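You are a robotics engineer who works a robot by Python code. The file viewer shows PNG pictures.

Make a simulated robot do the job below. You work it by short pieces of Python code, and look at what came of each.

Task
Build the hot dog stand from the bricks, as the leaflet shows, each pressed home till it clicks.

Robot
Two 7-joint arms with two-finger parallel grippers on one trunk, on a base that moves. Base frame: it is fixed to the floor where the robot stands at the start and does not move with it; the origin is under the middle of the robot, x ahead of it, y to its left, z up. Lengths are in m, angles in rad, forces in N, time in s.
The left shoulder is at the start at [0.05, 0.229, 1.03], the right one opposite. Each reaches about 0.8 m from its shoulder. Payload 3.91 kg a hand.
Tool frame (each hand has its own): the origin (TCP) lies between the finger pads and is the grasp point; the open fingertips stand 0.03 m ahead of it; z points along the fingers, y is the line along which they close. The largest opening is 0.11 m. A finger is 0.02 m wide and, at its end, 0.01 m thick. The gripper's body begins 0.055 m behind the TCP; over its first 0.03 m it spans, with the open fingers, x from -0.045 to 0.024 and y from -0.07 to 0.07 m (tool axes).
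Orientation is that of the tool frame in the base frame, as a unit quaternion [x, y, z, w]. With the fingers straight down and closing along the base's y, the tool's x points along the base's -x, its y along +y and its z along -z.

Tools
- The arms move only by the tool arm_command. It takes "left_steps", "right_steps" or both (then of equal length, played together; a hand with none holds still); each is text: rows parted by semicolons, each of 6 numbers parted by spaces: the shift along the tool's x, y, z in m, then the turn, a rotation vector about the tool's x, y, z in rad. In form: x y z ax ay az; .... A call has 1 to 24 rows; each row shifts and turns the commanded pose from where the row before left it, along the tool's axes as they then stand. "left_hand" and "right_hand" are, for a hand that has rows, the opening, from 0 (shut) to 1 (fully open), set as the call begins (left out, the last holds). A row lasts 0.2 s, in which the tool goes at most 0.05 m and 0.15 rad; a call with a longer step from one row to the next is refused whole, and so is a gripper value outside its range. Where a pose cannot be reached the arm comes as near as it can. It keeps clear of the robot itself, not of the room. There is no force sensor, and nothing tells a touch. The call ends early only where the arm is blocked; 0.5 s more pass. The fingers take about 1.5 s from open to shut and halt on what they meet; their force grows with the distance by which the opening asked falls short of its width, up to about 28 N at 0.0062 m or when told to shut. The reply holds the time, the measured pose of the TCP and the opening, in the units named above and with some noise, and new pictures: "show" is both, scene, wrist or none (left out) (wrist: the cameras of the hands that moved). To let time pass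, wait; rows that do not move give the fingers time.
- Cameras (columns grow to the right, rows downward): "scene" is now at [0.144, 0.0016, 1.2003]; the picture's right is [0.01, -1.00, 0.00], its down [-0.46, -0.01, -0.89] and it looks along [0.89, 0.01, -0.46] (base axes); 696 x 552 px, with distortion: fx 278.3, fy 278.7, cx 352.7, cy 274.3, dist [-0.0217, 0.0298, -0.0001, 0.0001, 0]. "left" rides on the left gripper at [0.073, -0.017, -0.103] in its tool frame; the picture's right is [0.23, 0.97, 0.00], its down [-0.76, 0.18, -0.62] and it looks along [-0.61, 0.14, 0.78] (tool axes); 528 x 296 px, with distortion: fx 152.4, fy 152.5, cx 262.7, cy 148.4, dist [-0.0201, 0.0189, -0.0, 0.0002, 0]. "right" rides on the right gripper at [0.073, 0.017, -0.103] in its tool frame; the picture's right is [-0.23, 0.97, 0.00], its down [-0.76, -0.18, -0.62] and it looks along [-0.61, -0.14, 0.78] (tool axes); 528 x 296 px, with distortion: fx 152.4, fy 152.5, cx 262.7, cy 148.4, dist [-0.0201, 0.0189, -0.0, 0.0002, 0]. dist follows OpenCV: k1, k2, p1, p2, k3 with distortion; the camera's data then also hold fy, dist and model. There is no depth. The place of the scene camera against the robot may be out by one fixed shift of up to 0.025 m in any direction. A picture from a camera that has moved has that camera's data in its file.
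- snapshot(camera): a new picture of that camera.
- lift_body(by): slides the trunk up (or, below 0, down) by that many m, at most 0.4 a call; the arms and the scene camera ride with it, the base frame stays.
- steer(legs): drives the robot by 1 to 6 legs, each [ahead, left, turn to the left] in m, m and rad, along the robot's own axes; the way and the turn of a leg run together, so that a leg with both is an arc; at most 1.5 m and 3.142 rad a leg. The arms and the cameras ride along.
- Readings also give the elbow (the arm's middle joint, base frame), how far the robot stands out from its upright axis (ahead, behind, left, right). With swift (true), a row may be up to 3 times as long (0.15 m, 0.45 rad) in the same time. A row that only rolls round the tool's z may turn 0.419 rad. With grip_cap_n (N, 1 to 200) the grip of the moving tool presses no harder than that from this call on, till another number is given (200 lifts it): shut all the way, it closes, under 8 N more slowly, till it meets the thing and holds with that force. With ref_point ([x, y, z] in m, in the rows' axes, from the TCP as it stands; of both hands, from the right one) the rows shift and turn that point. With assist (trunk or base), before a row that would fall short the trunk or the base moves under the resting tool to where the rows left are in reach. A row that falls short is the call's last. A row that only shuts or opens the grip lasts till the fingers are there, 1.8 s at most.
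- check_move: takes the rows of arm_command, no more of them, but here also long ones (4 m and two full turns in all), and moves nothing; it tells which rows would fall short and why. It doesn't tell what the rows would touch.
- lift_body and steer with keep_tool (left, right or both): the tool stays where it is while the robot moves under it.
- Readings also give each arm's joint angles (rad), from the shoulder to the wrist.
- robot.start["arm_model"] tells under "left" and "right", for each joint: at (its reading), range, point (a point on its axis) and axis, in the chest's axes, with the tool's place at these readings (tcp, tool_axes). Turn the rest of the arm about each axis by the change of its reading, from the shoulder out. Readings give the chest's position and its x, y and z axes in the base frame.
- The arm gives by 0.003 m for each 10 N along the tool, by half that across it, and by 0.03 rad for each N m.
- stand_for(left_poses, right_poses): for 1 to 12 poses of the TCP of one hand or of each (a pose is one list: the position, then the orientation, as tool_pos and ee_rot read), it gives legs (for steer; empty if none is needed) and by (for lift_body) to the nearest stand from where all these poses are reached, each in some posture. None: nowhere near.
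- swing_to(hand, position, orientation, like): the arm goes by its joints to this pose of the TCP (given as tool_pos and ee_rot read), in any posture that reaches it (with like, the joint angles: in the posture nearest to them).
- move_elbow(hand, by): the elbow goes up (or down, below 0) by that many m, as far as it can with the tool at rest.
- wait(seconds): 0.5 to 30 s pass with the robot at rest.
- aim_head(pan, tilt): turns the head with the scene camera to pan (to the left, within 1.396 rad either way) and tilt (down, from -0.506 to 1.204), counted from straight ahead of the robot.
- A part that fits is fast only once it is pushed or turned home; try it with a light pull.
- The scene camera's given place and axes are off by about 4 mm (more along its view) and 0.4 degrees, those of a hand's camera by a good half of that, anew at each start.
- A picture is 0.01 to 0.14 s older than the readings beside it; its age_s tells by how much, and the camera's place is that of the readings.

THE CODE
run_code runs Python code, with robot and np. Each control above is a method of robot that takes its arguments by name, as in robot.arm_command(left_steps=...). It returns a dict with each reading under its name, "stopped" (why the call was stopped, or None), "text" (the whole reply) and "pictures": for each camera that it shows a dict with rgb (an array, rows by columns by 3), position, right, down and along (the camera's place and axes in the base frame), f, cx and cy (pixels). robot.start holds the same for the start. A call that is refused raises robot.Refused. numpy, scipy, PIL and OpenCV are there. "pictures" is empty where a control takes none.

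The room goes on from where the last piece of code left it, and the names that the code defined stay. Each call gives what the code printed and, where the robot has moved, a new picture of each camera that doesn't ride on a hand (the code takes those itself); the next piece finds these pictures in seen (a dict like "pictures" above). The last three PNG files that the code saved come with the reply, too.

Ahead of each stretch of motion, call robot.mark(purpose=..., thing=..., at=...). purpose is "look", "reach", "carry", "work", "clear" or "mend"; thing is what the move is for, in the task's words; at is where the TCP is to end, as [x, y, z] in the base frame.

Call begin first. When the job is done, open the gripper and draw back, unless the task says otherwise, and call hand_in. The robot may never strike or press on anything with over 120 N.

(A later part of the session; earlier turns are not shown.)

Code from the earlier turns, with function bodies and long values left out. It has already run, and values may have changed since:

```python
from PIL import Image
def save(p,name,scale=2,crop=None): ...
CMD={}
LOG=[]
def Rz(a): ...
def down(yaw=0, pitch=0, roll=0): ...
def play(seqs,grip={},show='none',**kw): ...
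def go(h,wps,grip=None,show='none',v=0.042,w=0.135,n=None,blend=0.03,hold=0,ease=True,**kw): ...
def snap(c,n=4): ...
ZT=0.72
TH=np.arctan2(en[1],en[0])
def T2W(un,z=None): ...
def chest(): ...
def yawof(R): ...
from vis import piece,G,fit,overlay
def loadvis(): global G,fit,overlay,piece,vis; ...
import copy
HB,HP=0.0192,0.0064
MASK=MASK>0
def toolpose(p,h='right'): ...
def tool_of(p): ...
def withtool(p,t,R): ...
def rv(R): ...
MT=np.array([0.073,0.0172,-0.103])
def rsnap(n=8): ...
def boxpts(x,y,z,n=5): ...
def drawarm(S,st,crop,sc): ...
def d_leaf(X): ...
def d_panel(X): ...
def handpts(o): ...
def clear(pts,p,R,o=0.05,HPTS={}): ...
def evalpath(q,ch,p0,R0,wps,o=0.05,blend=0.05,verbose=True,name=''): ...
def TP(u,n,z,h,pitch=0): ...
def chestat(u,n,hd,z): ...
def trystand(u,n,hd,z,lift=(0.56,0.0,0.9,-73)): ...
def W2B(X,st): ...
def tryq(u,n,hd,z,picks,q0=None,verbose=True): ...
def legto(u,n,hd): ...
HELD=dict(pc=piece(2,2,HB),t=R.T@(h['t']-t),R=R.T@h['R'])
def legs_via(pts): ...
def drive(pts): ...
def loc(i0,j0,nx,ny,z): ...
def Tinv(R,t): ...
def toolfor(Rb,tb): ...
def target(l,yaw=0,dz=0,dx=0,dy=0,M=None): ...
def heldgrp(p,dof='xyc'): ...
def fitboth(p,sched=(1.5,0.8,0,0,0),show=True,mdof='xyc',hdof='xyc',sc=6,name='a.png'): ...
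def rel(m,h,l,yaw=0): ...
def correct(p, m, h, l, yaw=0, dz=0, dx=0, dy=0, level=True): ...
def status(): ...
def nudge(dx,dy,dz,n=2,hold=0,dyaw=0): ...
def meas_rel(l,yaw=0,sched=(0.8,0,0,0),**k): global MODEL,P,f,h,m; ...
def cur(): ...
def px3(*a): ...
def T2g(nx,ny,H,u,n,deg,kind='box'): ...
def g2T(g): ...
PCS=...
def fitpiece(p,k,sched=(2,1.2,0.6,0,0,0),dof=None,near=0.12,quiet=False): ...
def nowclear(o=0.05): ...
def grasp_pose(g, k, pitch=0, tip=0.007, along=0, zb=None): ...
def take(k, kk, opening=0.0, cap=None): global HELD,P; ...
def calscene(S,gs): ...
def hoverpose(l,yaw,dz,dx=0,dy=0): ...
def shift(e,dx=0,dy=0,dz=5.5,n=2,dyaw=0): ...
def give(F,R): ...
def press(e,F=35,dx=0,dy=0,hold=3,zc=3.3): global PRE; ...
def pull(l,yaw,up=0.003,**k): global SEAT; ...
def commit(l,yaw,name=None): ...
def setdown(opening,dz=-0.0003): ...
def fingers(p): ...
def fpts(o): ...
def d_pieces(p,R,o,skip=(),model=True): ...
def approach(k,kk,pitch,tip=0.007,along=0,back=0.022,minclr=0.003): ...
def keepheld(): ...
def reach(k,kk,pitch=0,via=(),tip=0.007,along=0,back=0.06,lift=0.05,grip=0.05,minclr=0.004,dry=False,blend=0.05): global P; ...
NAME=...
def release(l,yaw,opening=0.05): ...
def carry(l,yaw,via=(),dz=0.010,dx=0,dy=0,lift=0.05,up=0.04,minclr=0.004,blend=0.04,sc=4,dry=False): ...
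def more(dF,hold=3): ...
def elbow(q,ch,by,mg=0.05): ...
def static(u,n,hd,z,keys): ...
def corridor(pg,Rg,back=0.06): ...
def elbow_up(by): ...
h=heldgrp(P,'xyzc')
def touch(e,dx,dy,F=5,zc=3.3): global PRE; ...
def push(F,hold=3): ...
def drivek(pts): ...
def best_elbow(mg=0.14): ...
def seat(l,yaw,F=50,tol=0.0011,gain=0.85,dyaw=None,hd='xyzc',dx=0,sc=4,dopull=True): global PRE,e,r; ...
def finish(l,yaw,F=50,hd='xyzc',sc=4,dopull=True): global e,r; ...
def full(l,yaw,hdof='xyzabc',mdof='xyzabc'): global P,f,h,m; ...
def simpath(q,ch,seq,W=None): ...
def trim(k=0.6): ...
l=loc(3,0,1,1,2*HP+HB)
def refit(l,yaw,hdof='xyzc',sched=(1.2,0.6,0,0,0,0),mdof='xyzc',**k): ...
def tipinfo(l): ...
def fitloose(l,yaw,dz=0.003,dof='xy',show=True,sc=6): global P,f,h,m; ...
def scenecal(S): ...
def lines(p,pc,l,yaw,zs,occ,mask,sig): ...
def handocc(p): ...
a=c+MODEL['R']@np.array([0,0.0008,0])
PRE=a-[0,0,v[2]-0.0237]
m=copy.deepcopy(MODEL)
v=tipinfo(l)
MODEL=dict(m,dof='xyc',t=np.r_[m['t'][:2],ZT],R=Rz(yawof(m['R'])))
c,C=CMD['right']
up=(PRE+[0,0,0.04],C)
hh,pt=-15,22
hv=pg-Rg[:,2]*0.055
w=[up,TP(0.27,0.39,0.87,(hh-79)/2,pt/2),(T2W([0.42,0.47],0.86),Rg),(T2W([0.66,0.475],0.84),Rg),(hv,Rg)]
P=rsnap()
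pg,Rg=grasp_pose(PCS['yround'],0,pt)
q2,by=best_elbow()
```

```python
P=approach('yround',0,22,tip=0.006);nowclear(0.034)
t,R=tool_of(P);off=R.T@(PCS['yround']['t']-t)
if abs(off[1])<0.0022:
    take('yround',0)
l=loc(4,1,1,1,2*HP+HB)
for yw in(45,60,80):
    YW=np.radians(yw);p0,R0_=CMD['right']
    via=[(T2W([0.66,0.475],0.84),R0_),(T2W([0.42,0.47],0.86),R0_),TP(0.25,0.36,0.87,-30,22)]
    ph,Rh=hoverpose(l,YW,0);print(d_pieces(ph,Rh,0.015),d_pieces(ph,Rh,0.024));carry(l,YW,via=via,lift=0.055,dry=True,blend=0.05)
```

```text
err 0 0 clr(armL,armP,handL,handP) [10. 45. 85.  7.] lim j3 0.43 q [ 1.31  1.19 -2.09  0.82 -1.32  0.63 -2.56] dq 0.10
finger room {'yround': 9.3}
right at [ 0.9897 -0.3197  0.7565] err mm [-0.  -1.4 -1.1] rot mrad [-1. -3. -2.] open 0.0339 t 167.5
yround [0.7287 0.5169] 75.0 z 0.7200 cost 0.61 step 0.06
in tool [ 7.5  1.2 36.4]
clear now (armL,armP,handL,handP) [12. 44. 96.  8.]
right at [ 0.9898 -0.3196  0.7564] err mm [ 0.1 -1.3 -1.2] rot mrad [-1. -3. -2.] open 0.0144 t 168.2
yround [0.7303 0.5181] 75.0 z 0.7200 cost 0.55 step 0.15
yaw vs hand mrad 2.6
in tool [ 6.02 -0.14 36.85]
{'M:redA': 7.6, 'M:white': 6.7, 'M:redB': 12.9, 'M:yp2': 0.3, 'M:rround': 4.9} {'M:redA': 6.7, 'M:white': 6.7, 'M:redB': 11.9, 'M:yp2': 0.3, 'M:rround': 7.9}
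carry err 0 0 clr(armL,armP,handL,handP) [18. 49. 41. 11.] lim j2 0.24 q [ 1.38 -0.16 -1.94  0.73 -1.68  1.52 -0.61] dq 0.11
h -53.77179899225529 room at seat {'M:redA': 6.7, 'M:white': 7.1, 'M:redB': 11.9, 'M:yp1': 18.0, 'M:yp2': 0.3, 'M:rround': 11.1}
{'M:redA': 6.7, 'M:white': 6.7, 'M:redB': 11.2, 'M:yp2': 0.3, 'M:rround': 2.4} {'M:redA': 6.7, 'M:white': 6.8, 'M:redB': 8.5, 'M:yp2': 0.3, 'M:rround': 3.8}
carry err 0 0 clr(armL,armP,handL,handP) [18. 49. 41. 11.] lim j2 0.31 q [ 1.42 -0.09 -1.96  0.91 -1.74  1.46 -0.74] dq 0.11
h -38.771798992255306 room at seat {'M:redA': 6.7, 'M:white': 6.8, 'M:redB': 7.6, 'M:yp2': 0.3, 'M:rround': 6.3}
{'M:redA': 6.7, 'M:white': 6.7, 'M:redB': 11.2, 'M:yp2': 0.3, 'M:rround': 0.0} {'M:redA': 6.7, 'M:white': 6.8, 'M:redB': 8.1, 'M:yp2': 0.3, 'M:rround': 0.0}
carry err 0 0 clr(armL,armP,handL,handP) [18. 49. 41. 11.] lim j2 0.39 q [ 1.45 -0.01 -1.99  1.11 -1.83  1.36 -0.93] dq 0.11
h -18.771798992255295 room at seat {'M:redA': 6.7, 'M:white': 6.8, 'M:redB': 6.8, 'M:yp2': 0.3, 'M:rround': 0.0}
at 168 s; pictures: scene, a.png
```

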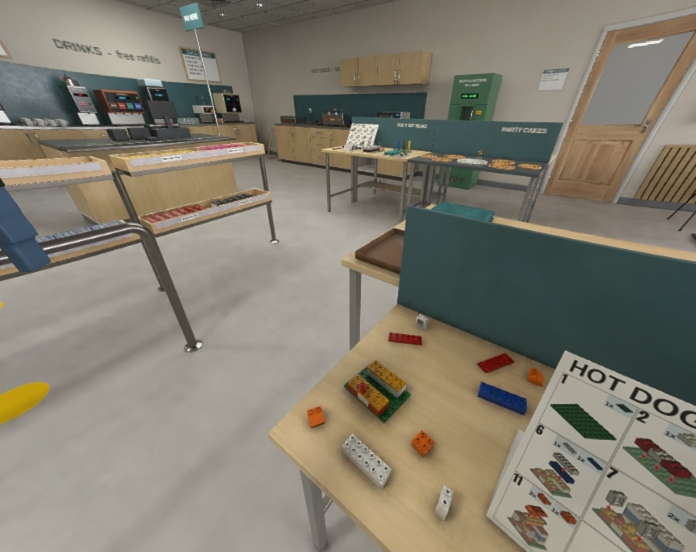

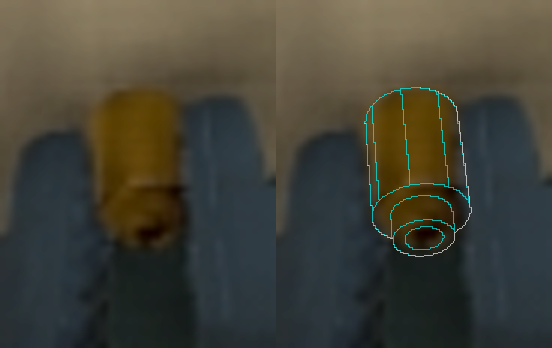

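```python
YW=np.radians(45)
HELD['t']=HELD['t']+(HELD['t']-MT)/np.linalg.norm(HELD['t']-MT)*0.001
e,r=carry(l,YW,via=via,lift=0.055,blend=0.05,sc=5,dz=0.011)
e,r=refit(l,YW,hdof='xy')
Image.fromarray(overlay(P,[m,h],roi=(225,70,315,160),sc=8,gain=1.5)).save('a.png')
```

```text
carry err 0 0 clr(armL,armP,handL,handP) [18. 49. 41. 11.] lim j2 0.24 q [ 1.39 -0.16 -1.94  0.73 -1.67  1.52 -0.61] dq 0.11
h -53.77179899225529 room at seat {'M:redA': 7.4, 'M:white': 7.6, 'M:redB': 11.7, 'M:yp1': 18.7, 'M:yp2': 1.0, 'M:rround': 10.8}
right at [0.7985 0.3426 0.7964] err mm [-2.4  0.4 -3.7] rot mrad [-0. -2.  9.] open 0.0144 t 172.9
t 172.9 err [-2.4  0.4 -3.7] [-0. -2.  9.] q [1.377, -0.152, -1.923, 0.745, -1.698, 1.527, -0.607] chest [0.3038, 0.1407, 1.1418]
model [0.8276 0.3334 0.7171] yaw -1.9369 | held in tool [ 3.63  0.02 41.92] | cost 0.79 step 0.38
   off target mm [2.46 2.55 7.1 ] rot mrad [ 2.2  0.8 10.9]
model [0.8276 0.3334 0.7171] yaw -1.9370 | held in tool [ 6.36  0.57 37.44] | cost 0.78 step 0.09
   off target mm [-0.88 -0.08 10.2 ] rot mrad [ 2.2  0.8 10.9]
at 173 s; pictures: scene, a.png
```

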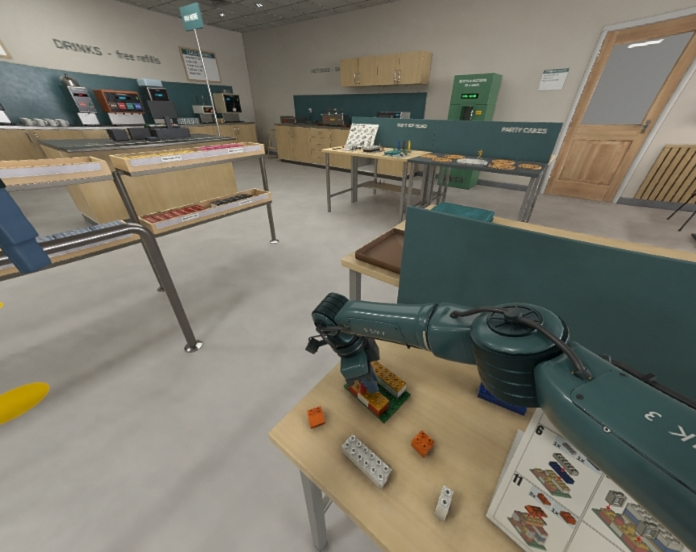

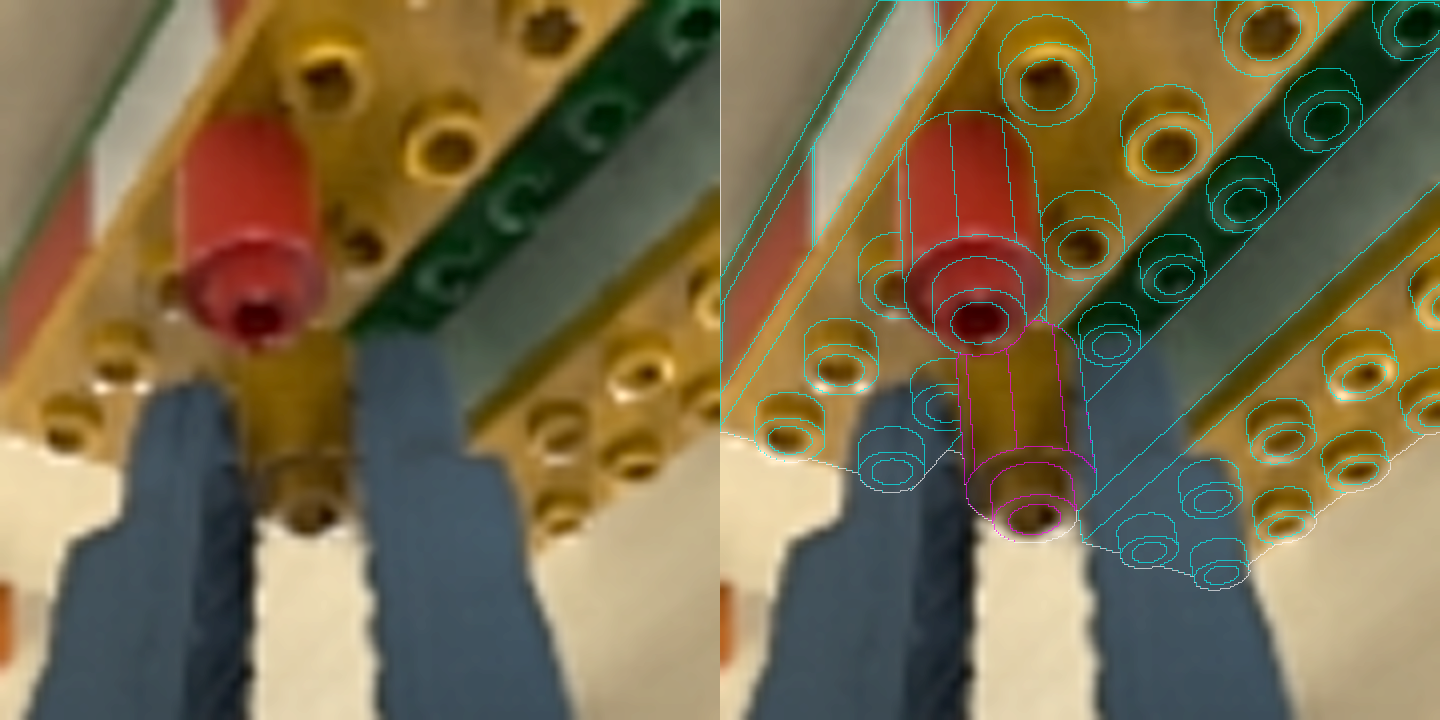

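```python
Ph=P;mh_=copy.deepcopy(m)
rp=[withtool(p,*toolpose(p)) for p in LOG if p['cam']=='right' and 0.014<p['st']['right_opening']<0.015 and p['st']['right_tool_pos'][2]<0.76]
for p,ks in zip(rp,[('o26','brown','yp3'),('o26','yp3')]):
    for k in ks:
        g=copy.deepcopy(PCS[k]);g['dof']='xyc'
        try:
            fit(p,[g,fingers(p)],MASK);g['dof']='xyzc';ff=fit(p,[g,fingers(p)],MASK,sched=(0.6,0,0,0,0,0));print(p['st']['time'],k,g2T(g),round(g['t'][2],4),ff['sd'][(0,'z')],round(ff['cost'],2))
        except Exception as ex: print(k,'not in view')
src=open('vis.py').read().replace("    return pc['nx']*G['P']/2-G['gap']","    if pc['kind']=='round': return G.get('rr',0.00765),G.get('rr',0.00765),pc['H']\n    return pc['nx']*G['P']/2-G['gap']");open('vis.py','w').write(src)
G0=dict(G);loadvis();G.update(G0)
base=copy.deepcopy(mh_);rr=base['pcs'].pop();base['dof']=''
for r_ in(0.007,0.0073,0.0076,0.0079):
    G['rr']=r_;g=dict(pcs=[dict(rr,t=np.zeros(3))],t=base['t']+base['R']@rr['t'],R=base['R'],dof='xy');ff=fit(Ph,[base,g,dict(h,dof=''),fingers(Ph)],MASK,sched=(0,0,0,0));print(r_,round(ff['cost'],3),np.round((base['R'].T@(g['t']-base['t'])-rr['t'])*1e3,2))
```

```text
145.4 o26 (array([0.7591, 0.4084]), 84.4) 0.7223 0.18 1.35
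145.4 brown (array([0.5824, 0.3839]), 0.2) 0.7198 0.08 0.69
145.4 yp3 (array([0.8389, 0.4234]), 67.6) 0.7185 0.08 0.85
168.2 o26 (array([0.7591, 0.4073]), 83.6) 0.7211 0.1 1.1
168.2 yp3 (array([0.839 , 0.4214]), 67.5) 0.7186 0.08 1.36
0.007 0.583 [ 0.01 -0.1   0.  ]
0.0073 0.577 [ 0.17 -0.02  0.  ]
0.0076 0.586 [ 0.33 -0.08  0.  ]
0.0079 0.612 [0.3  0.06 0.  ]
at 173 s; pictures: none, as the robot has not moved
```

```python
G['rr']=0.0073
c,C=CMD['right'];a=c+MODEL['R']@np.array([0.0005,-0.0002,0]);PRE=a-[0,0,0.0102-0.0038]
play({'right':[(a-[0,0,0.003],C),(PRE+[0,0,0.002],C),(PRE+give(6,C),C)]})
def rayscan(zs):
    global P,m
    P=rsnap(16);t,R=tool_of(P);m=copy.deepcopy(MODEL);m['dof']='xyzc';h0=heldgrp(P,'');fit(P,[m,h0,fingers(P)],MASK,sched=(1.5,0.8,0,0,0));print('model',m['t']);out=[]
    for z in zs:
        hh=heldgrp(P,'xy');u=(hh['t']-P['position']);hh['t']=hh['t']+u/(u@R[:,2])*(z-HELD['t'][2])
        ff=fit(P,[dict(m,dof=''),hh,fingers(P)],MASK,sched=(0.6,0,0,0,0));print(round(ff['cost'],3),np.round(R.T@(hh['t']-t)*1e3,1),end='');rel(m,hh,l,YW);out.append(hh)
    return out
res=rayscan((0.0365,0.038,0.0395))
Image.fromarray(overlay(P,[m,res[1]],roi=(230,75,305,155),sc=8,gain=1.6)).save('a.png')
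```

```text
right at [0.7994 0.3416 0.7937] err mm [-1.3  0.1  1.7] rot mrad [-4. -4. -4.] open 0.0144 t 173.8
model [0.8288 0.3329 0.7191]
0.575 [ 7.9  0.8 35.8]   off target mm [-1.64 -1.44  6.54] rot mrad [ 5.2 -1.9  0.5]
0.546 [ 7.   0.6 37.4]   off target mm [-0.49 -0.55  5.42] rot mrad [ 5.2 -1.9  0.5]
0.536 [ 5.9  0.4 39. ]   off target mm [0.78 0.44 4.31] rot mrad [ 5.2 -1.9  0.5]
at 174 s; pictures: scene, a.png
```

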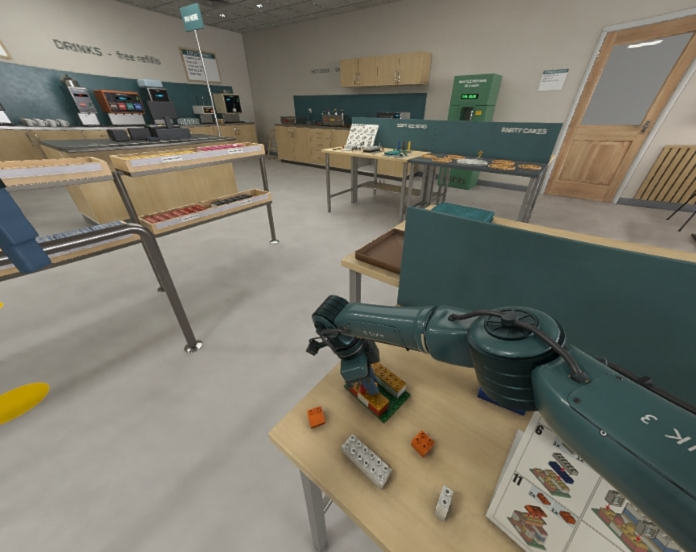

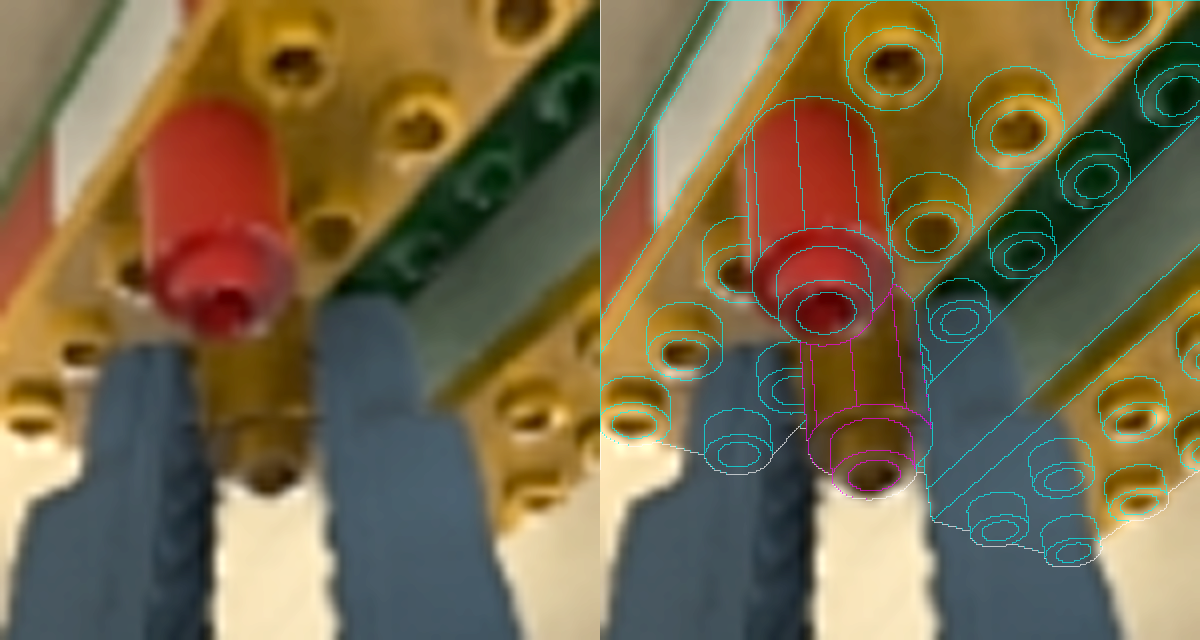

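```python
HELD['t']=np.array([0.0061,0.0003,0.0387])
PRE=PRE+MODEL['R']@np.array([-0.0004,0,0])+[0,0,0.001]
robot.mark(purpose='work',thing='yellow round brick',at=hoverpose(l,YW,0)[0].tolist())
push(30,hold=3);res=rayscan((0.0387,))
Image.fromarray(overlay(P,[m,res[0]],roi=(230,75,305,155),sc=7,gain=1.6)).save('a.png')
```

```text
right at [0.7991 0.3398 0.7921] err mm [-2.2 -1.   5.8] rot mrad [-8. -6. -3.] open 0.0144 t 175.0
model [0.8282 0.3315 0.7182]
0.673 [ 6.4 -0.5 38.6]   off target mm [ 1.29 -0.13  3.84] rot mrad [ 8.5 -5.   1.1]
at 175 s; pictures: scene, a.png
```

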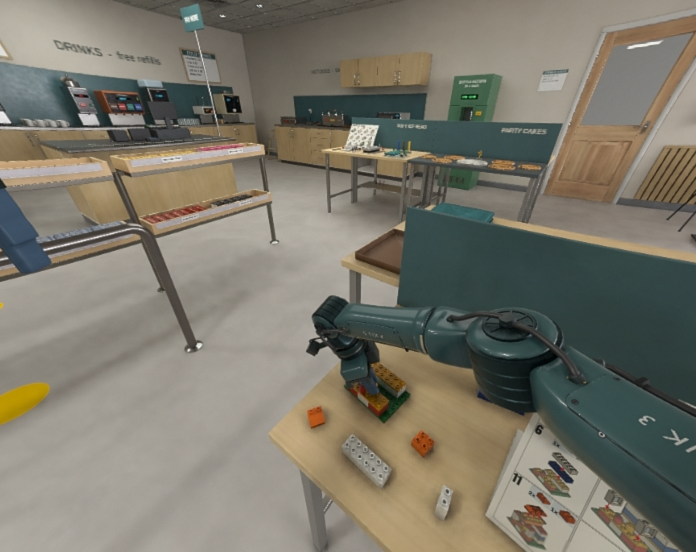

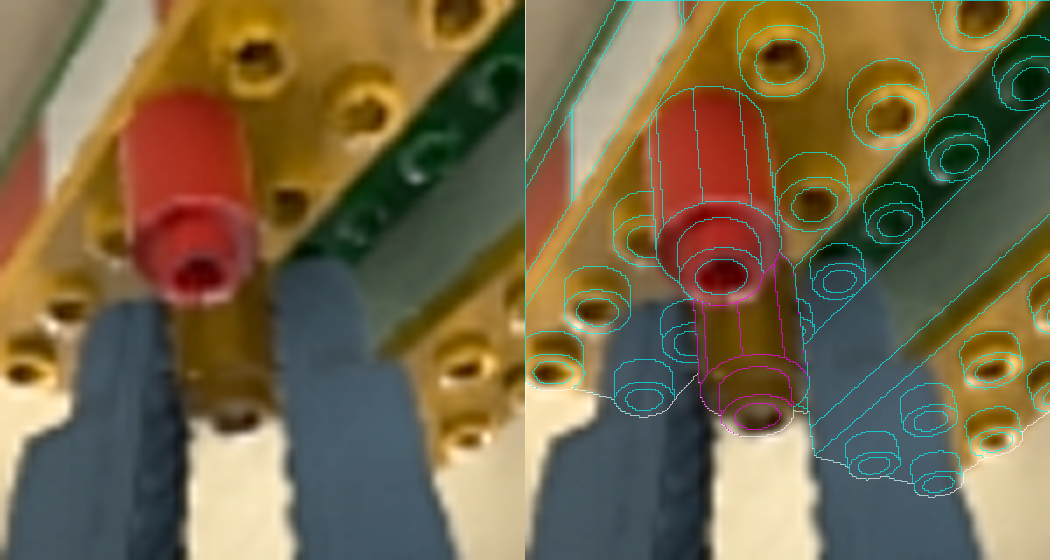

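```python
c,C=CMD['right'];Z0=PRE[2]+0.001
SEAT=np.r_[PRE[:2],Z0]
play({'right':[((c+SEAT)/2,C),(SEAT,C),(SEAT+[0,0,0.002],C)]})
res=rayscan((0.0387,))
```

```text
right at [0.7998 0.3406 0.7961] err mm [-0.9 -1.6 -1.6] rot mrad [-3.  1. -4.] open 0.0144 t 176.1
model [0.8292 0.3314 0.7191]
0.679 [ 6.4 -0.6 38.6]   off target mm [ 0.57 -1.03  6.86] rot mrad [ 0.6 -2.9  2. ]
at 176 s; pictures: scene
```

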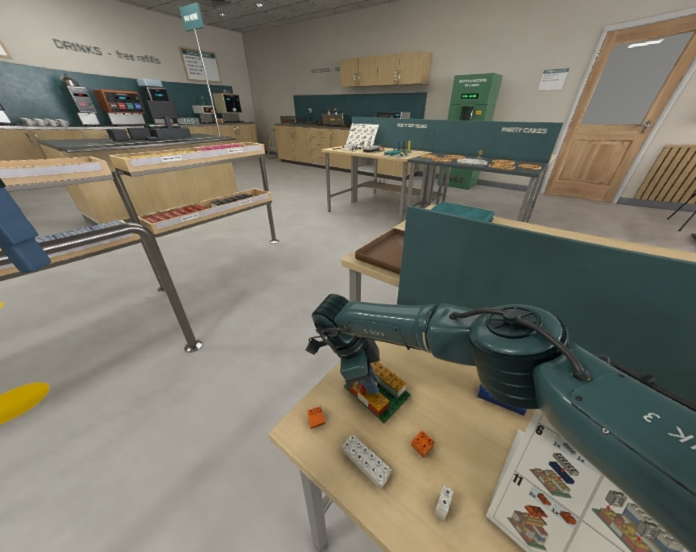

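```python
robot.mark(purpose='mend',thing='yellow round brick',at=hoverpose(l,YW,0)[0].tolist())
c,C=CMD['right'];a=c+MODEL['R']@np.array([-0.0001,0.0006,0]);PRE=a-[0,0,0.0024]
play({'right':[(a,C),(PRE+give(6,C),C)]})
HELD['t']=np.array([0.0064,0.0,0.0384])
def fixedrel():
    global P,m,h
    P=rsnap(12);m=copy.deepcopy(MODEL);m['dof']='xyzc';h=heldgrp(P,'');fit(P,[m,h,fingers(P)],MASK,sched=(1.5,0.8,0,0,0));print('model',m['t'],end='');return rel(m,h,l,YW)
e,r=fixedrel()
if max(abs(e[0]),abs(e[1]))<0.0009:
    robot.mark(purpose='work',thing='yellow round brick',at=hoverpose(l,YW,0)[0].tolist())
    push(39,hold=4);e,r=fixedrel();res=rayscan((0.0384,))
    Image.fromarray(overlay(P,[m,h],roi=(230,75,305,155),sc=7,gain=1.6)).save('a.png')
```

```text
right at [0.8018 0.3407 0.7933] err mm [ 0.4 -1.1 -0.3] rot mrad [-4. -1. -5.] open 0.0144 t 176.7
model [0.8298 0.3321 0.7193]   off target mm [0.31 0.99 4.1 ] rot mrad [ 2.9 -3.4  2.2]
at 177 s; pictures: scene
```

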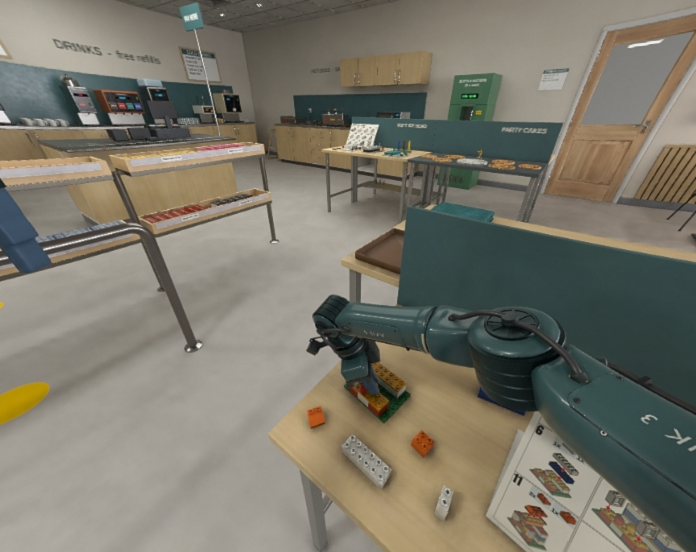

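```python
PRE=PRE-[0,0,0.0003]+MODEL['R']@np.array([-0.0002,-0.0004,0])
robot.mark(purpose='work',thing='yellow round brick',at=hoverpose(l,YW,0)[0].tolist())
push(38,hold=4);e,r=fixedrel();res=rayscan((0.0384,))
Image.fromarray(overlay(P,[m,h],roi=(230,75,305,155),sc=7,gain=1.6)).save('a.png')
```

```text
right at [0.8014 0.3405 0.792 ] err mm [-0.4 -0.1  7.6] rot mrad [-6. -7. -4.] open 0.0145 t 178.2
model [0.8295 0.332  0.7185]   off target mm [0.29 1.17 3.58] rot mrad [ 9.  -2.7  1.4]
model [0.8295 0.332  0.7185]
0.613 [ 6.2 -0.8 38.5]   off target mm [0.97 0.76 3.58] rot mrad [ 9.  -2.7  1.5]
at 178 s; pictures: scene, a.png
```

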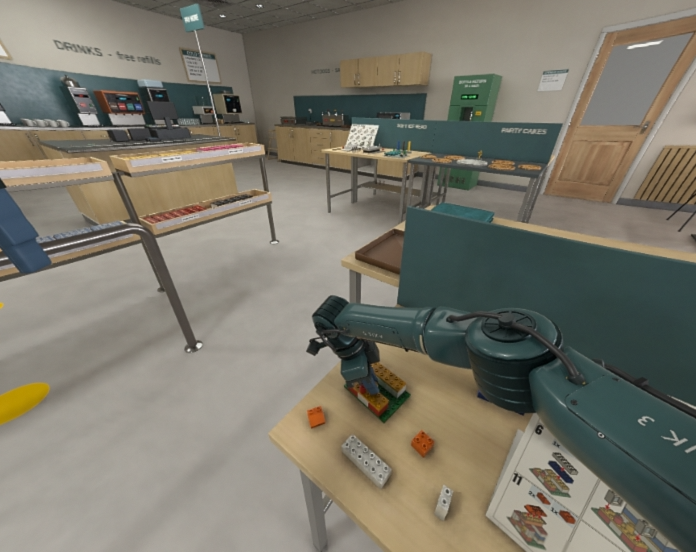

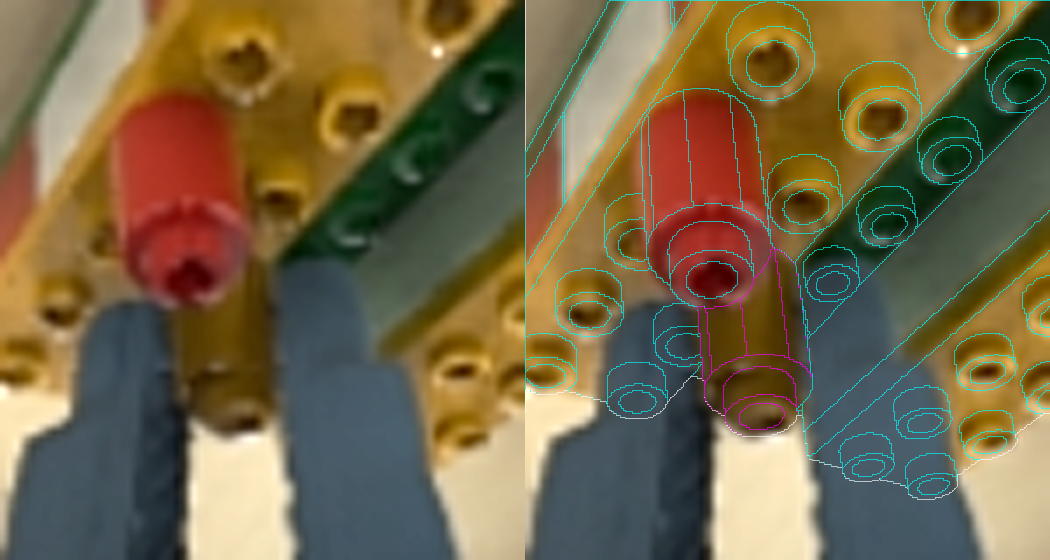

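```python
more(8,hold=4);e,r=fixedrel();res=rayscan((0.0384,))
c,C=CMD['right'];SEAT=PRE-[0,0,0.002]
play({'right':[((c+SEAT)/2,C),(SEAT,C),(SEAT,C)]})
e,r=fixedrel();res=rayscan((0.0384,))
Image.fromarray(overlay(P,[m,h],roi=(230,75,305,155),sc=7,gain=1.6)).save('a.png')
```

```text
right at [0.8016 0.3395 0.7911] err mm [-0.4 -0.7  8.9] rot mrad [-7. -9. -2.] open 0.0145 t 179.5
model [0.8296 0.3315 0.7188]   off target mm [0.75 1.49 2.37] rot mrad [10.9 -3.5  1. ]
model [0.8296 0.3315 0.7188]
0.579 [ 4.6  0.5 39.2]   off target mm [1.78 3.21 2.37] rot mrad [10.9 -3.5  1.1]
right at [0.8005 0.3425 0.7905] err mm [-0.5  0.1 -2.5] rot mrad [-3. -1.  1.] open 0.0145 t 180.3
model [0.8291 0.3338 0.7185]   off target mm [0.33 0.36 2.05] rot mrad [ 2.3 -2.1  6.8]
model [0.8291 0.3338 0.7185]
0.612 [ 4.8  0.4 39.1]   off target mm [1.25 1.86 2.05] rot mrad [ 2.3 -2.1  6.8]
at 180 s; pictures: scene, a.png
```

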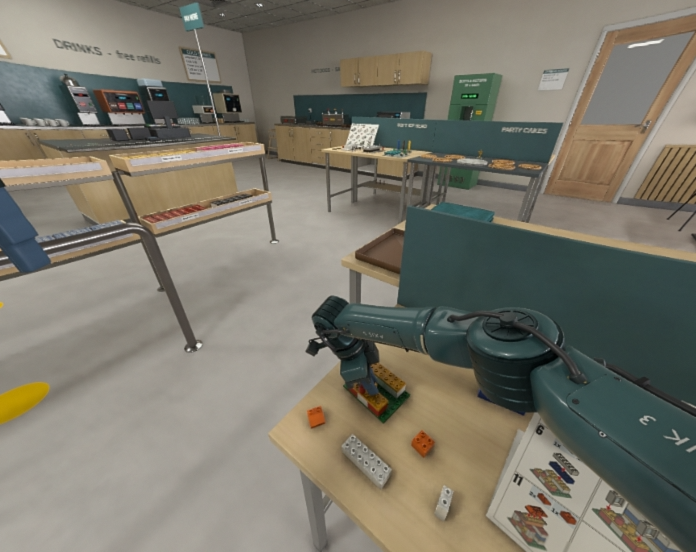

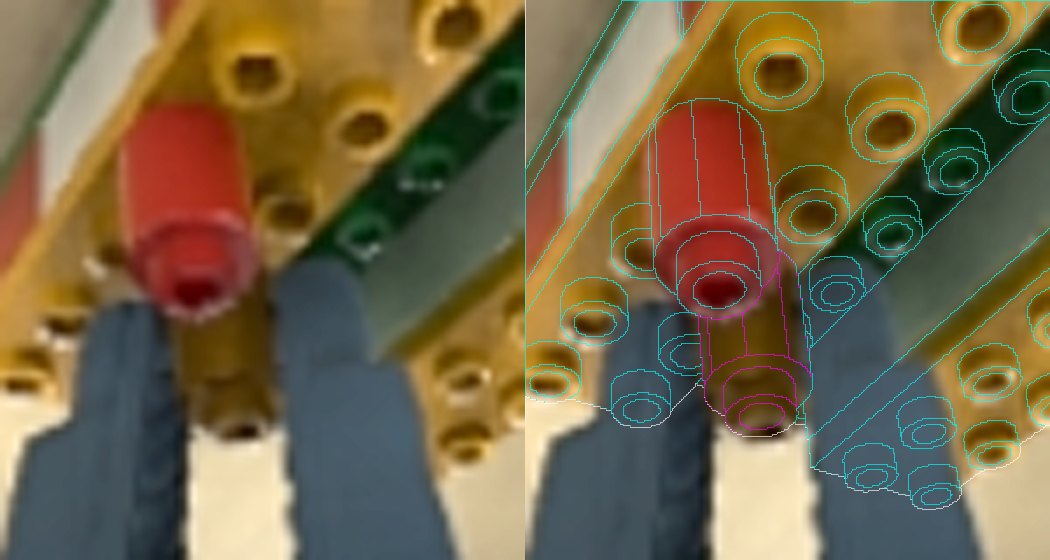

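```python
def toppress(l,yaw,Htop,F=48,open_=0.024,extra=0.003,close=0.0,hover=0.012):
    global PRE,P,m
    c,C=CMD['right'];Rt=down(yawof(MODEL['R'])+yaw);top=MODEL['t']+MODEL['R']@(l+[0,0,Htop+0.0045+0.03])
    robot.mark(purpose='work',thing=NAME[HELD['name']],at=top.tolist())
    play({'right':[CMD['right']]},{'right':open_})
    go('right',[(np.r_[c[:2],top[2]+hover+0.002],C),(top+[0,0,hover+extra],Rt)],n=4,blend=0.01)
    play({'right':[CMD['right']]},{'right':close})
    P=rsnap(12);m=copy.deepcopy(MODEL);m['dof']='xyzc';hh=dict(pcs=[HELD['pc']],t=target(l,yaw,extra)[1],R=target(l,yaw)[0],dof='',occ=True);fit(P,[m,hh,fingers(P)],MASK,sched=(1.5,0.8,0,0,0));v=tipinfo(l)
    return v
v=toppress(l,YW,HB)
e=fitloose(l,YW,dz=0.0034)
```

```text
right at [0.7996 0.3423 0.7919] err mm [-1.4 -0.1 -1.1] rot mrad [-3. -1.  1.] open 0.0235 t 180.9
Traceback (most recent call last):
  File "code109", line 11, in <module>
    v=toppress(l,YW,HB)
  File "code109", line 7, in toppress
    go('right',[(np.r_[c[:2],top[2]+hover+0.002],C),(top+[0,0,hover+extra],Rt)],n=4,blend=0.01)
    ~~^^^^^^^^^^^^^^^^^^^^^^^^^^^^^^^^^^^^^^^^^^^^^^^^^^^^^^^^^^^^^^^^^^^^^^^^^^^^^^^^^^^^^^^^^
  File "code5", line 77, in go
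    return play({h:seq},{h:grip},show,**kw)
  File "code5", line 67, in play
    r=upd(robot.arm_command(**a,**kw))
          ~~~~~~~~~~~~~~~~~^^^^^^^^^^
Refused: row 2 steps farther than a row can; nothing moved
at 181 s; pictures: scene
```

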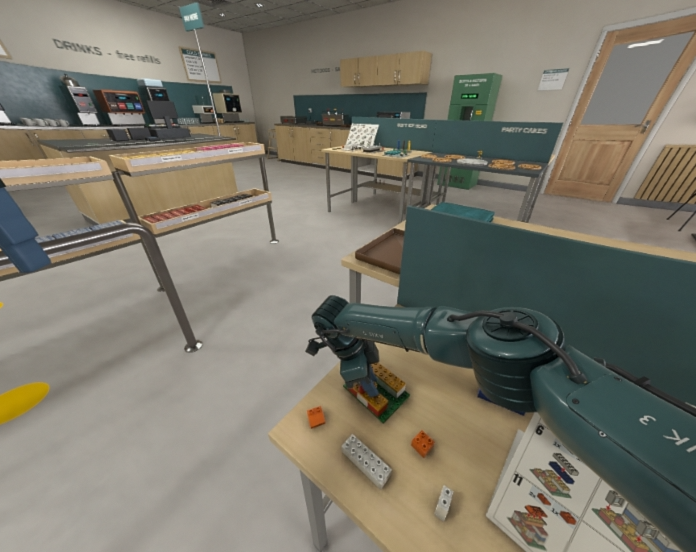

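```python
Pp=rsnap(12)
c,C=CMD['right'];Rt=down(yawof(MODEL['R'])+YW);top=MODEL['t']+MODEL['R']@(l+[0,0,HB+0.0345])
go('right',[(np.r_[c[:2],top[2]+0.014],C),(top+[0,0,0.015],Rt)],blend=0.01)
Pq=rsnap(12)
play({'right':[CMD['right']]},{'right':0.0})
P=rsnap(12);m=copy.deepcopy(MODEL);m['dof']='xyzc';hh=dict(pcs=[HELD['pc']],t=target(l,YW,0.003)[1],R=target(l,YW)[0],dof='',occ=True);fit(P,[m,hh,fingers(P)],MASK,sched=(1.5,0.8,0,0,0));v=tipinfo(l)
for p in(Pp,Pq): mh,hh=lines(p,HELD['pc'],l,YW,(0,0.0034),[fingers(p)],MASK,0.7)
Image.fromarray(np.hstack([overlay(Pq,[mh,hh[i]],roi=(230,65,305,155),sc=7,gain=1.6,both=(i==0)) for i in(0,1)])).save('a.png')
```

```text
right at [0.802  0.3328 0.8199] err mm [-0.3 -1.7 -0.8] rot mrad [-4.  5.  6.] open 0.0235 t 182.3
right at [0.8012 0.3335 0.8189] err mm [-1.1 -1.  -1.8] rot mrad [-7.  4.  6.] open 0.0001 t 183.1
tip in model [ 2.  -0.8 37.2]
   [2.87 1.89 0.  ] 0.762
   [-0.02  0.03  3.4 ] 0.656
   [2.83 2.18 0.  ] 0.706
   [1.42 1.26 3.4 ] 0.639
at 183 s; pictures: scene, a.png
```

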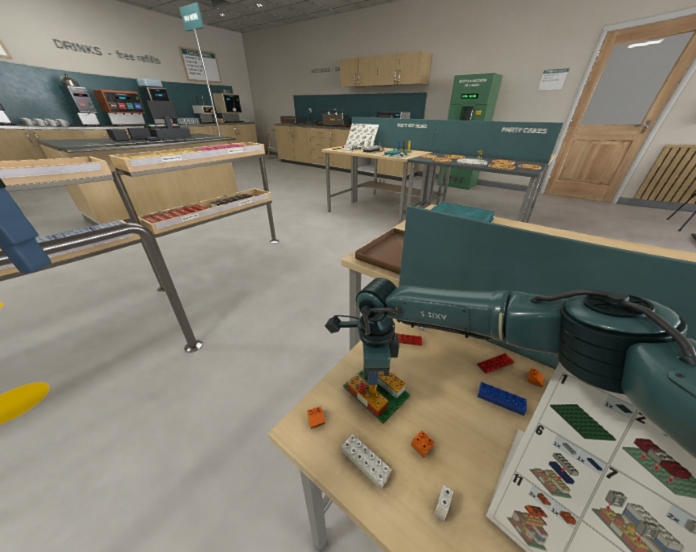

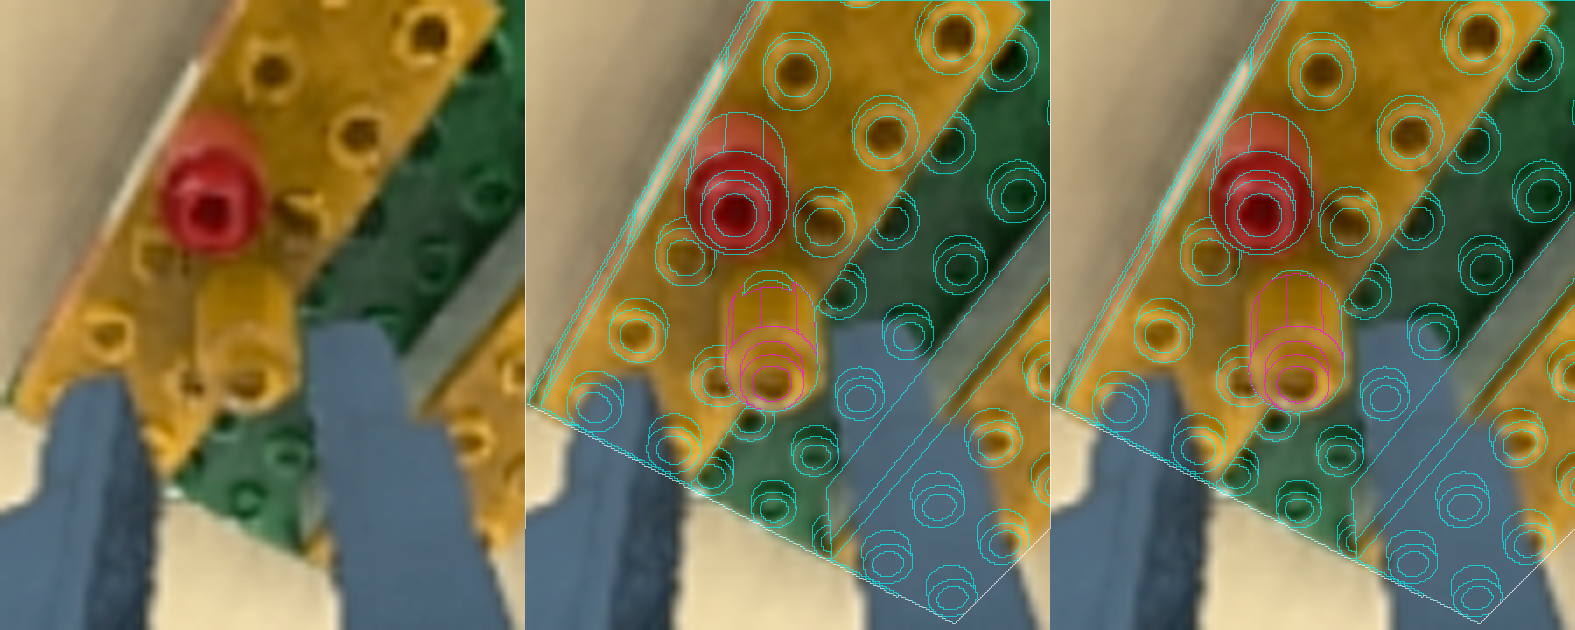

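```python
def mfit(p,occ,mask,sig):
    mm=copy.deepcopy(MODEL);mm['dof']='xyzc';hh=dict(pcs=[HELD['pc']],t=target(l,YW,0.003)[1],R=target(l,YW)[0],dof='',occ=True);fit(p,[mm,hh]+occ,mask,sig=sig,sched=(1.5,0.8,0,0,0));mm['dof']='';return mm
Sc=scenecal(snap('scene',24))
views=[(Pp,[fingers(Pp)],MASK,0.7),(Pq,[fingers(Pq)],MASK,0.7)]
ims=[]
for p,occ,mask,sig in views:
    mm=mfit(p,occ,mask,sig)
    for z,dof in[(0.0034,'xy'),(0.0045,'xy'),(0.0034,'ab'),(0.0045,'ab'),(0.004,'xyab')]:
        hh=dict(pcs=[HELD['pc']],t=target(l,YW,z,M=mm)[1],R=target(l,0,M=mm)[0],dof=dof,axes=mm['R']);ff=fit(p,[mm,hh]+occ,mask,sig=sig,sched=(1,0.5,0,0,0,0,0),roi=(235,85,295,150));print(z,dof,round(ff['cost'],3),end='');rel(mm,hh,l,0)
    ims.append(overlay(p,[mm,hh],roi=(235,80,295,145),sc=8,gain=1.6))
Image.fromarray(np.vstack(ims)).save('a.png')
save(Sc,'b.png',16,(340,360,400,420))
```

```text
0.0034 xy 0.67   off target mm [-0.16 -0.    3.4 ] rot mrad [0. 0. 0.]
0.0045 xy 0.676   off target mm [-0.14  0.19  4.5 ] rot mrad [0. 0. 0.]
0.0034 ab 0.671   off target mm [-0.  -0.   3.4] rot mrad [  1.2 -10.5   0. ]
0.0045 ab 0.647   off target mm [-0.  -0.   4.5] rot mrad [-30.2  17.6   0.2]
0.004 xyab 0.601   off target mm [-1.41 -1.6   4.  ] rot mrad [-125.   109.7    2.6]
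0.0034 xy 0.648   off target mm [1.45 1.28 3.4 ] rot mrad [0. 0. 0.]
0.0045 xy 0.639   off target mm [0.97 0.98 4.5 ] rot mrad [0. 0. 0.]
0.0034 ab 0.657   off target mm [ 0.  -0.   3.4] rot mrad [-63.2  73.3   1.7]
0.0045 ab 0.639   off target mm [ 0.  -0.   4.5] rot mrad [-49.2  50.7   1. ]
0.004 xyab 0.634   off target mm [0.52 1.02 4.  ] rot mrad [-5.  34.5 -0.1]
at 183 s; pictures: a.png, b.png
```

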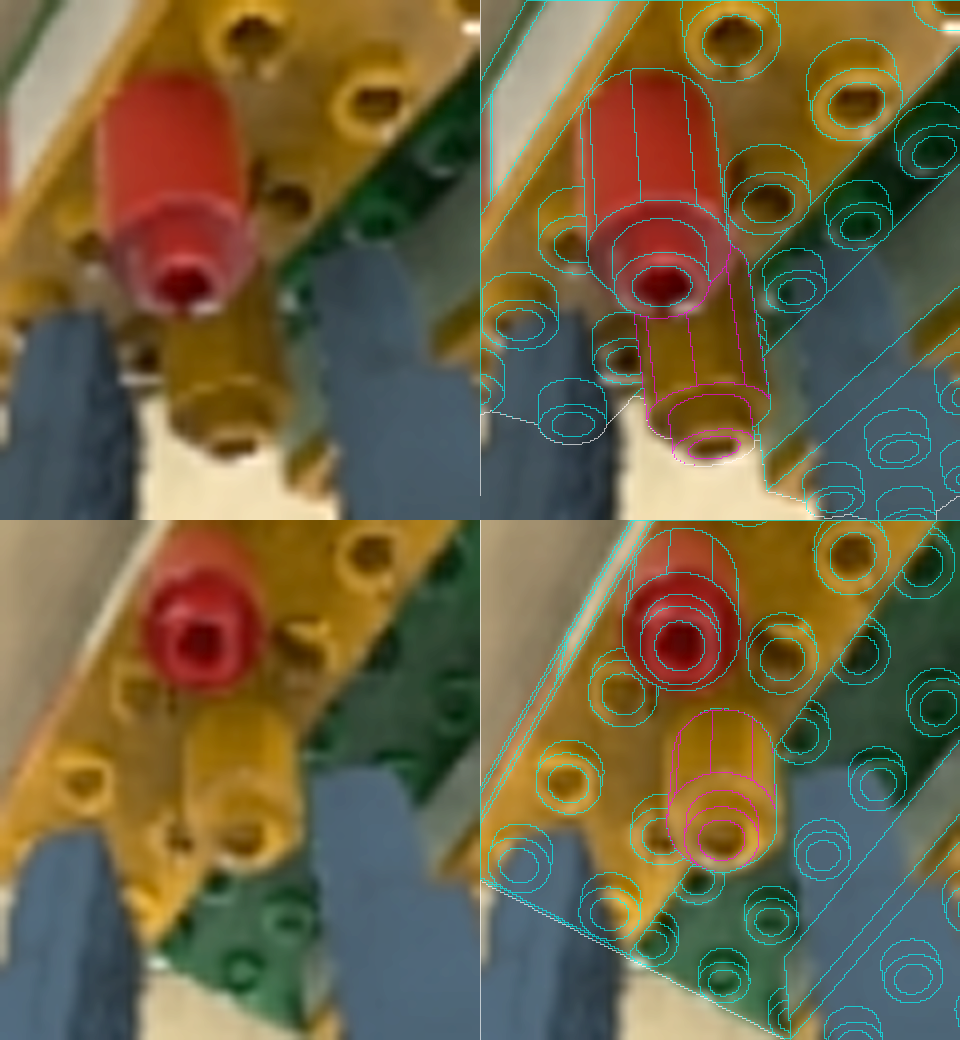

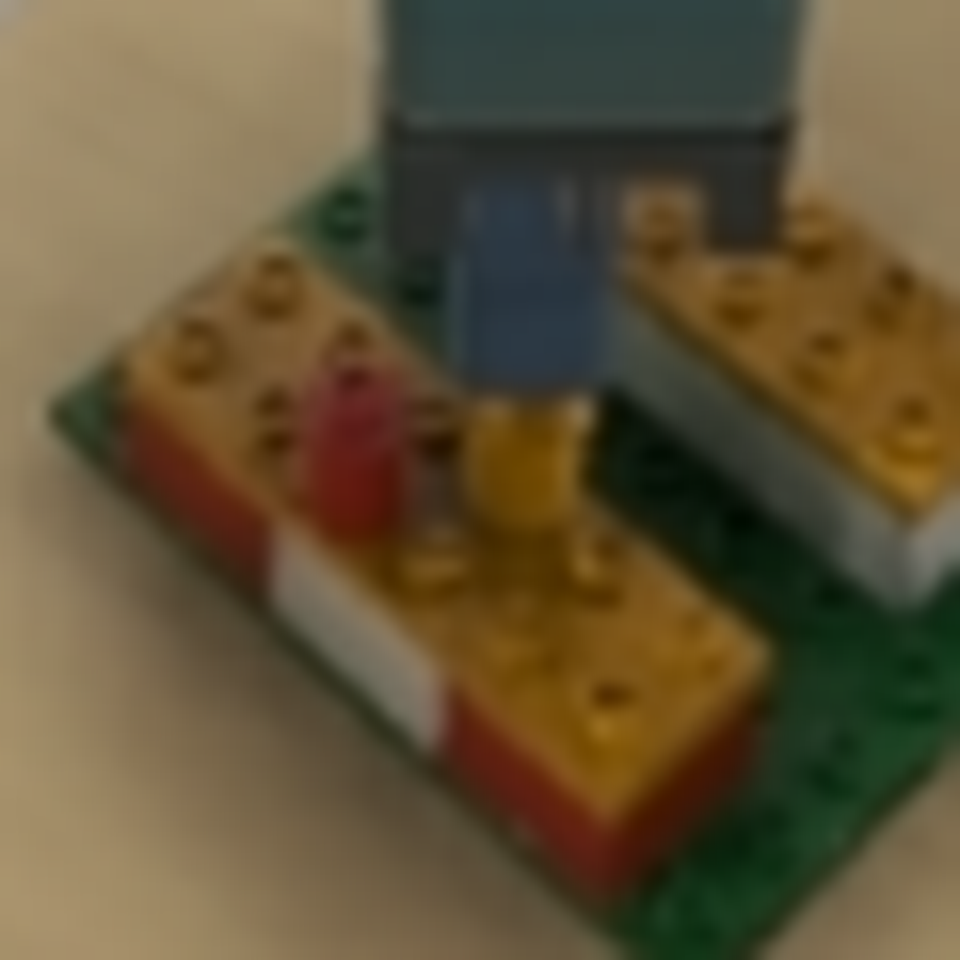

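```python
def tippress(l,v,Htop,F,aim=(0,0),gap=0.0034,hold=3):
    global PRE,P,m
    c,C=CMD['right'];a=c+MODEL['R']@np.array([aim[0]-v[0],aim[1]-v[1],0]);PRE=a-[0,0,v[2]-(Htop+0.0045+gap)]
    play({'right':[((a+PRE)/2,C),(PRE,C)]+[(PRE+give(F*s,C),C) for s in(0.3,0.7,1)]+[(PRE+give(F,C),C)]*hold})
    P=rsnap(12);m=copy.deepcopy(MODEL);m['dof']='xyzc';hh=dict(pcs=[HELD['pc']],t=target(l,YW,0.001)[1],R=target(l,YW)[0],dof='',occ=True);fit(P,[m,hh,fingers(P)],MASK,sched=(1.5,0.8,0,0,0));print(m['t']);return tipinfo(l)
robot.mark(purpose='work',thing='yellow round brick',at=top.tolist())
v=tippress(l,v,HB,45,aim=(0.0008,0.0003))
```

```text
right at [0.8015 0.3351 0.8046] err mm [-2.3 -0.2  7.5] rot mrad [-3.  2.  6.] open 0.0001 t 184.8
[0.8274 0.3329 0.7191]
tip in model [-0.6 -0.9 23.5]
at 185 s; pictures: scene
```

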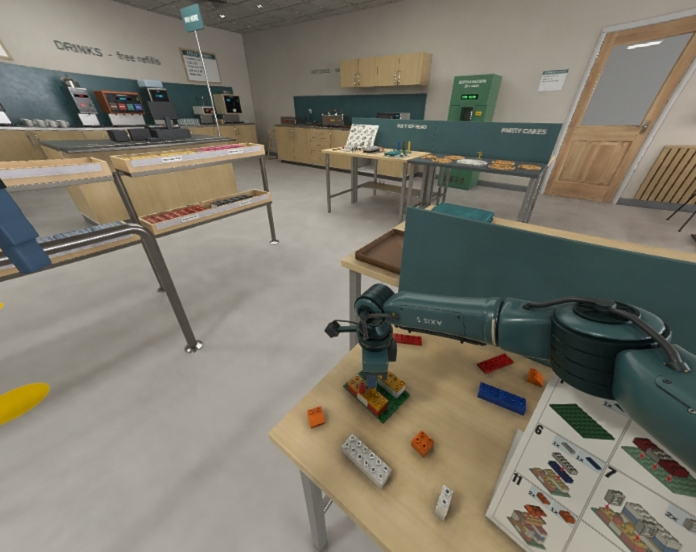

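```python
MODEL=dict(m,dof='xyc',t=np.r_[m['t'][:2],ZT],R=Rz(yawof(m['R'])))
c,C=CMD['right'];a=PRE+MODEL['R']@np.array([-0.0003,0.0003,0])
robot.mark(purpose='work',thing='yellow round brick',at=(a-[0,0,0.02]).tolist())
play({'right':[((c+a)/2,C),(a+[0,0,0.001],C)]})
play({'right':[(a+[0,0,0.002],C)]*2},{'right':0.025})
g_=a-[0,0,0.0034+0.0237-0.007-0.0015]
go('right',[(g_,C)],n=3)
play({'right':[CMD['right']]},{'right':0.0})
SEAT=g_.copy()
go('right',[(g_+[0,0,0.0045],C)],n=2)
P=rsnap(12);m=copy.deepcopy(MODEL);m['t'][2]+=0.003;m['dof']='xyzabc';m['pcs'].append(dict(HELD['pc'],t=l));ff=fit(P,[m,fingers(P)],MASK,sched=(2,1.2,0.6,0,0,0,0));print(m['t'],np.round(rv(Rz(-yawof(m['R']))@m['R'])*1e3,1),ff['cost']);tipinfo(l)
Image.fromarray(overlay(P,[m,fingers(P)],sc=4)).save('a.png')
```

```text
right at [0.8034 0.3354 0.8096] err mm [-0.7 -0.  -2. ] rot mrad [-7.  4.  6.] open 0.0001 t 185.8
right at [0.8031 0.335  0.8101] err mm [-1.  -0.4 -2.5] rot mrad [-2. -3.  1.] open 0.025 t 186.4
right at [0.8024 0.3336 0.7912] err mm [-1.7 -1.8 -0.8] rot mrad [-4. -2.  4.] open 0.025 t 187.2
right at [0.8023 0.3351 0.7901] err mm [-1.8 -0.3 -1.9] rot mrad [-4. -2.  4.] open 0.0142 t 187.8
right at [0.8033 0.3351 0.7944] err mm [-0.8 -0.3 -2.1] rot mrad [-4. -2.  4.] open 0.0142 t 188.6
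[0.8285 0.3336 0.7241] [-9.6 -2.7 -0. ] 0.7675790302312793
tip in model [-0.1 -0.3  8.1]
at 189 s; pictures: scene, a.png
```

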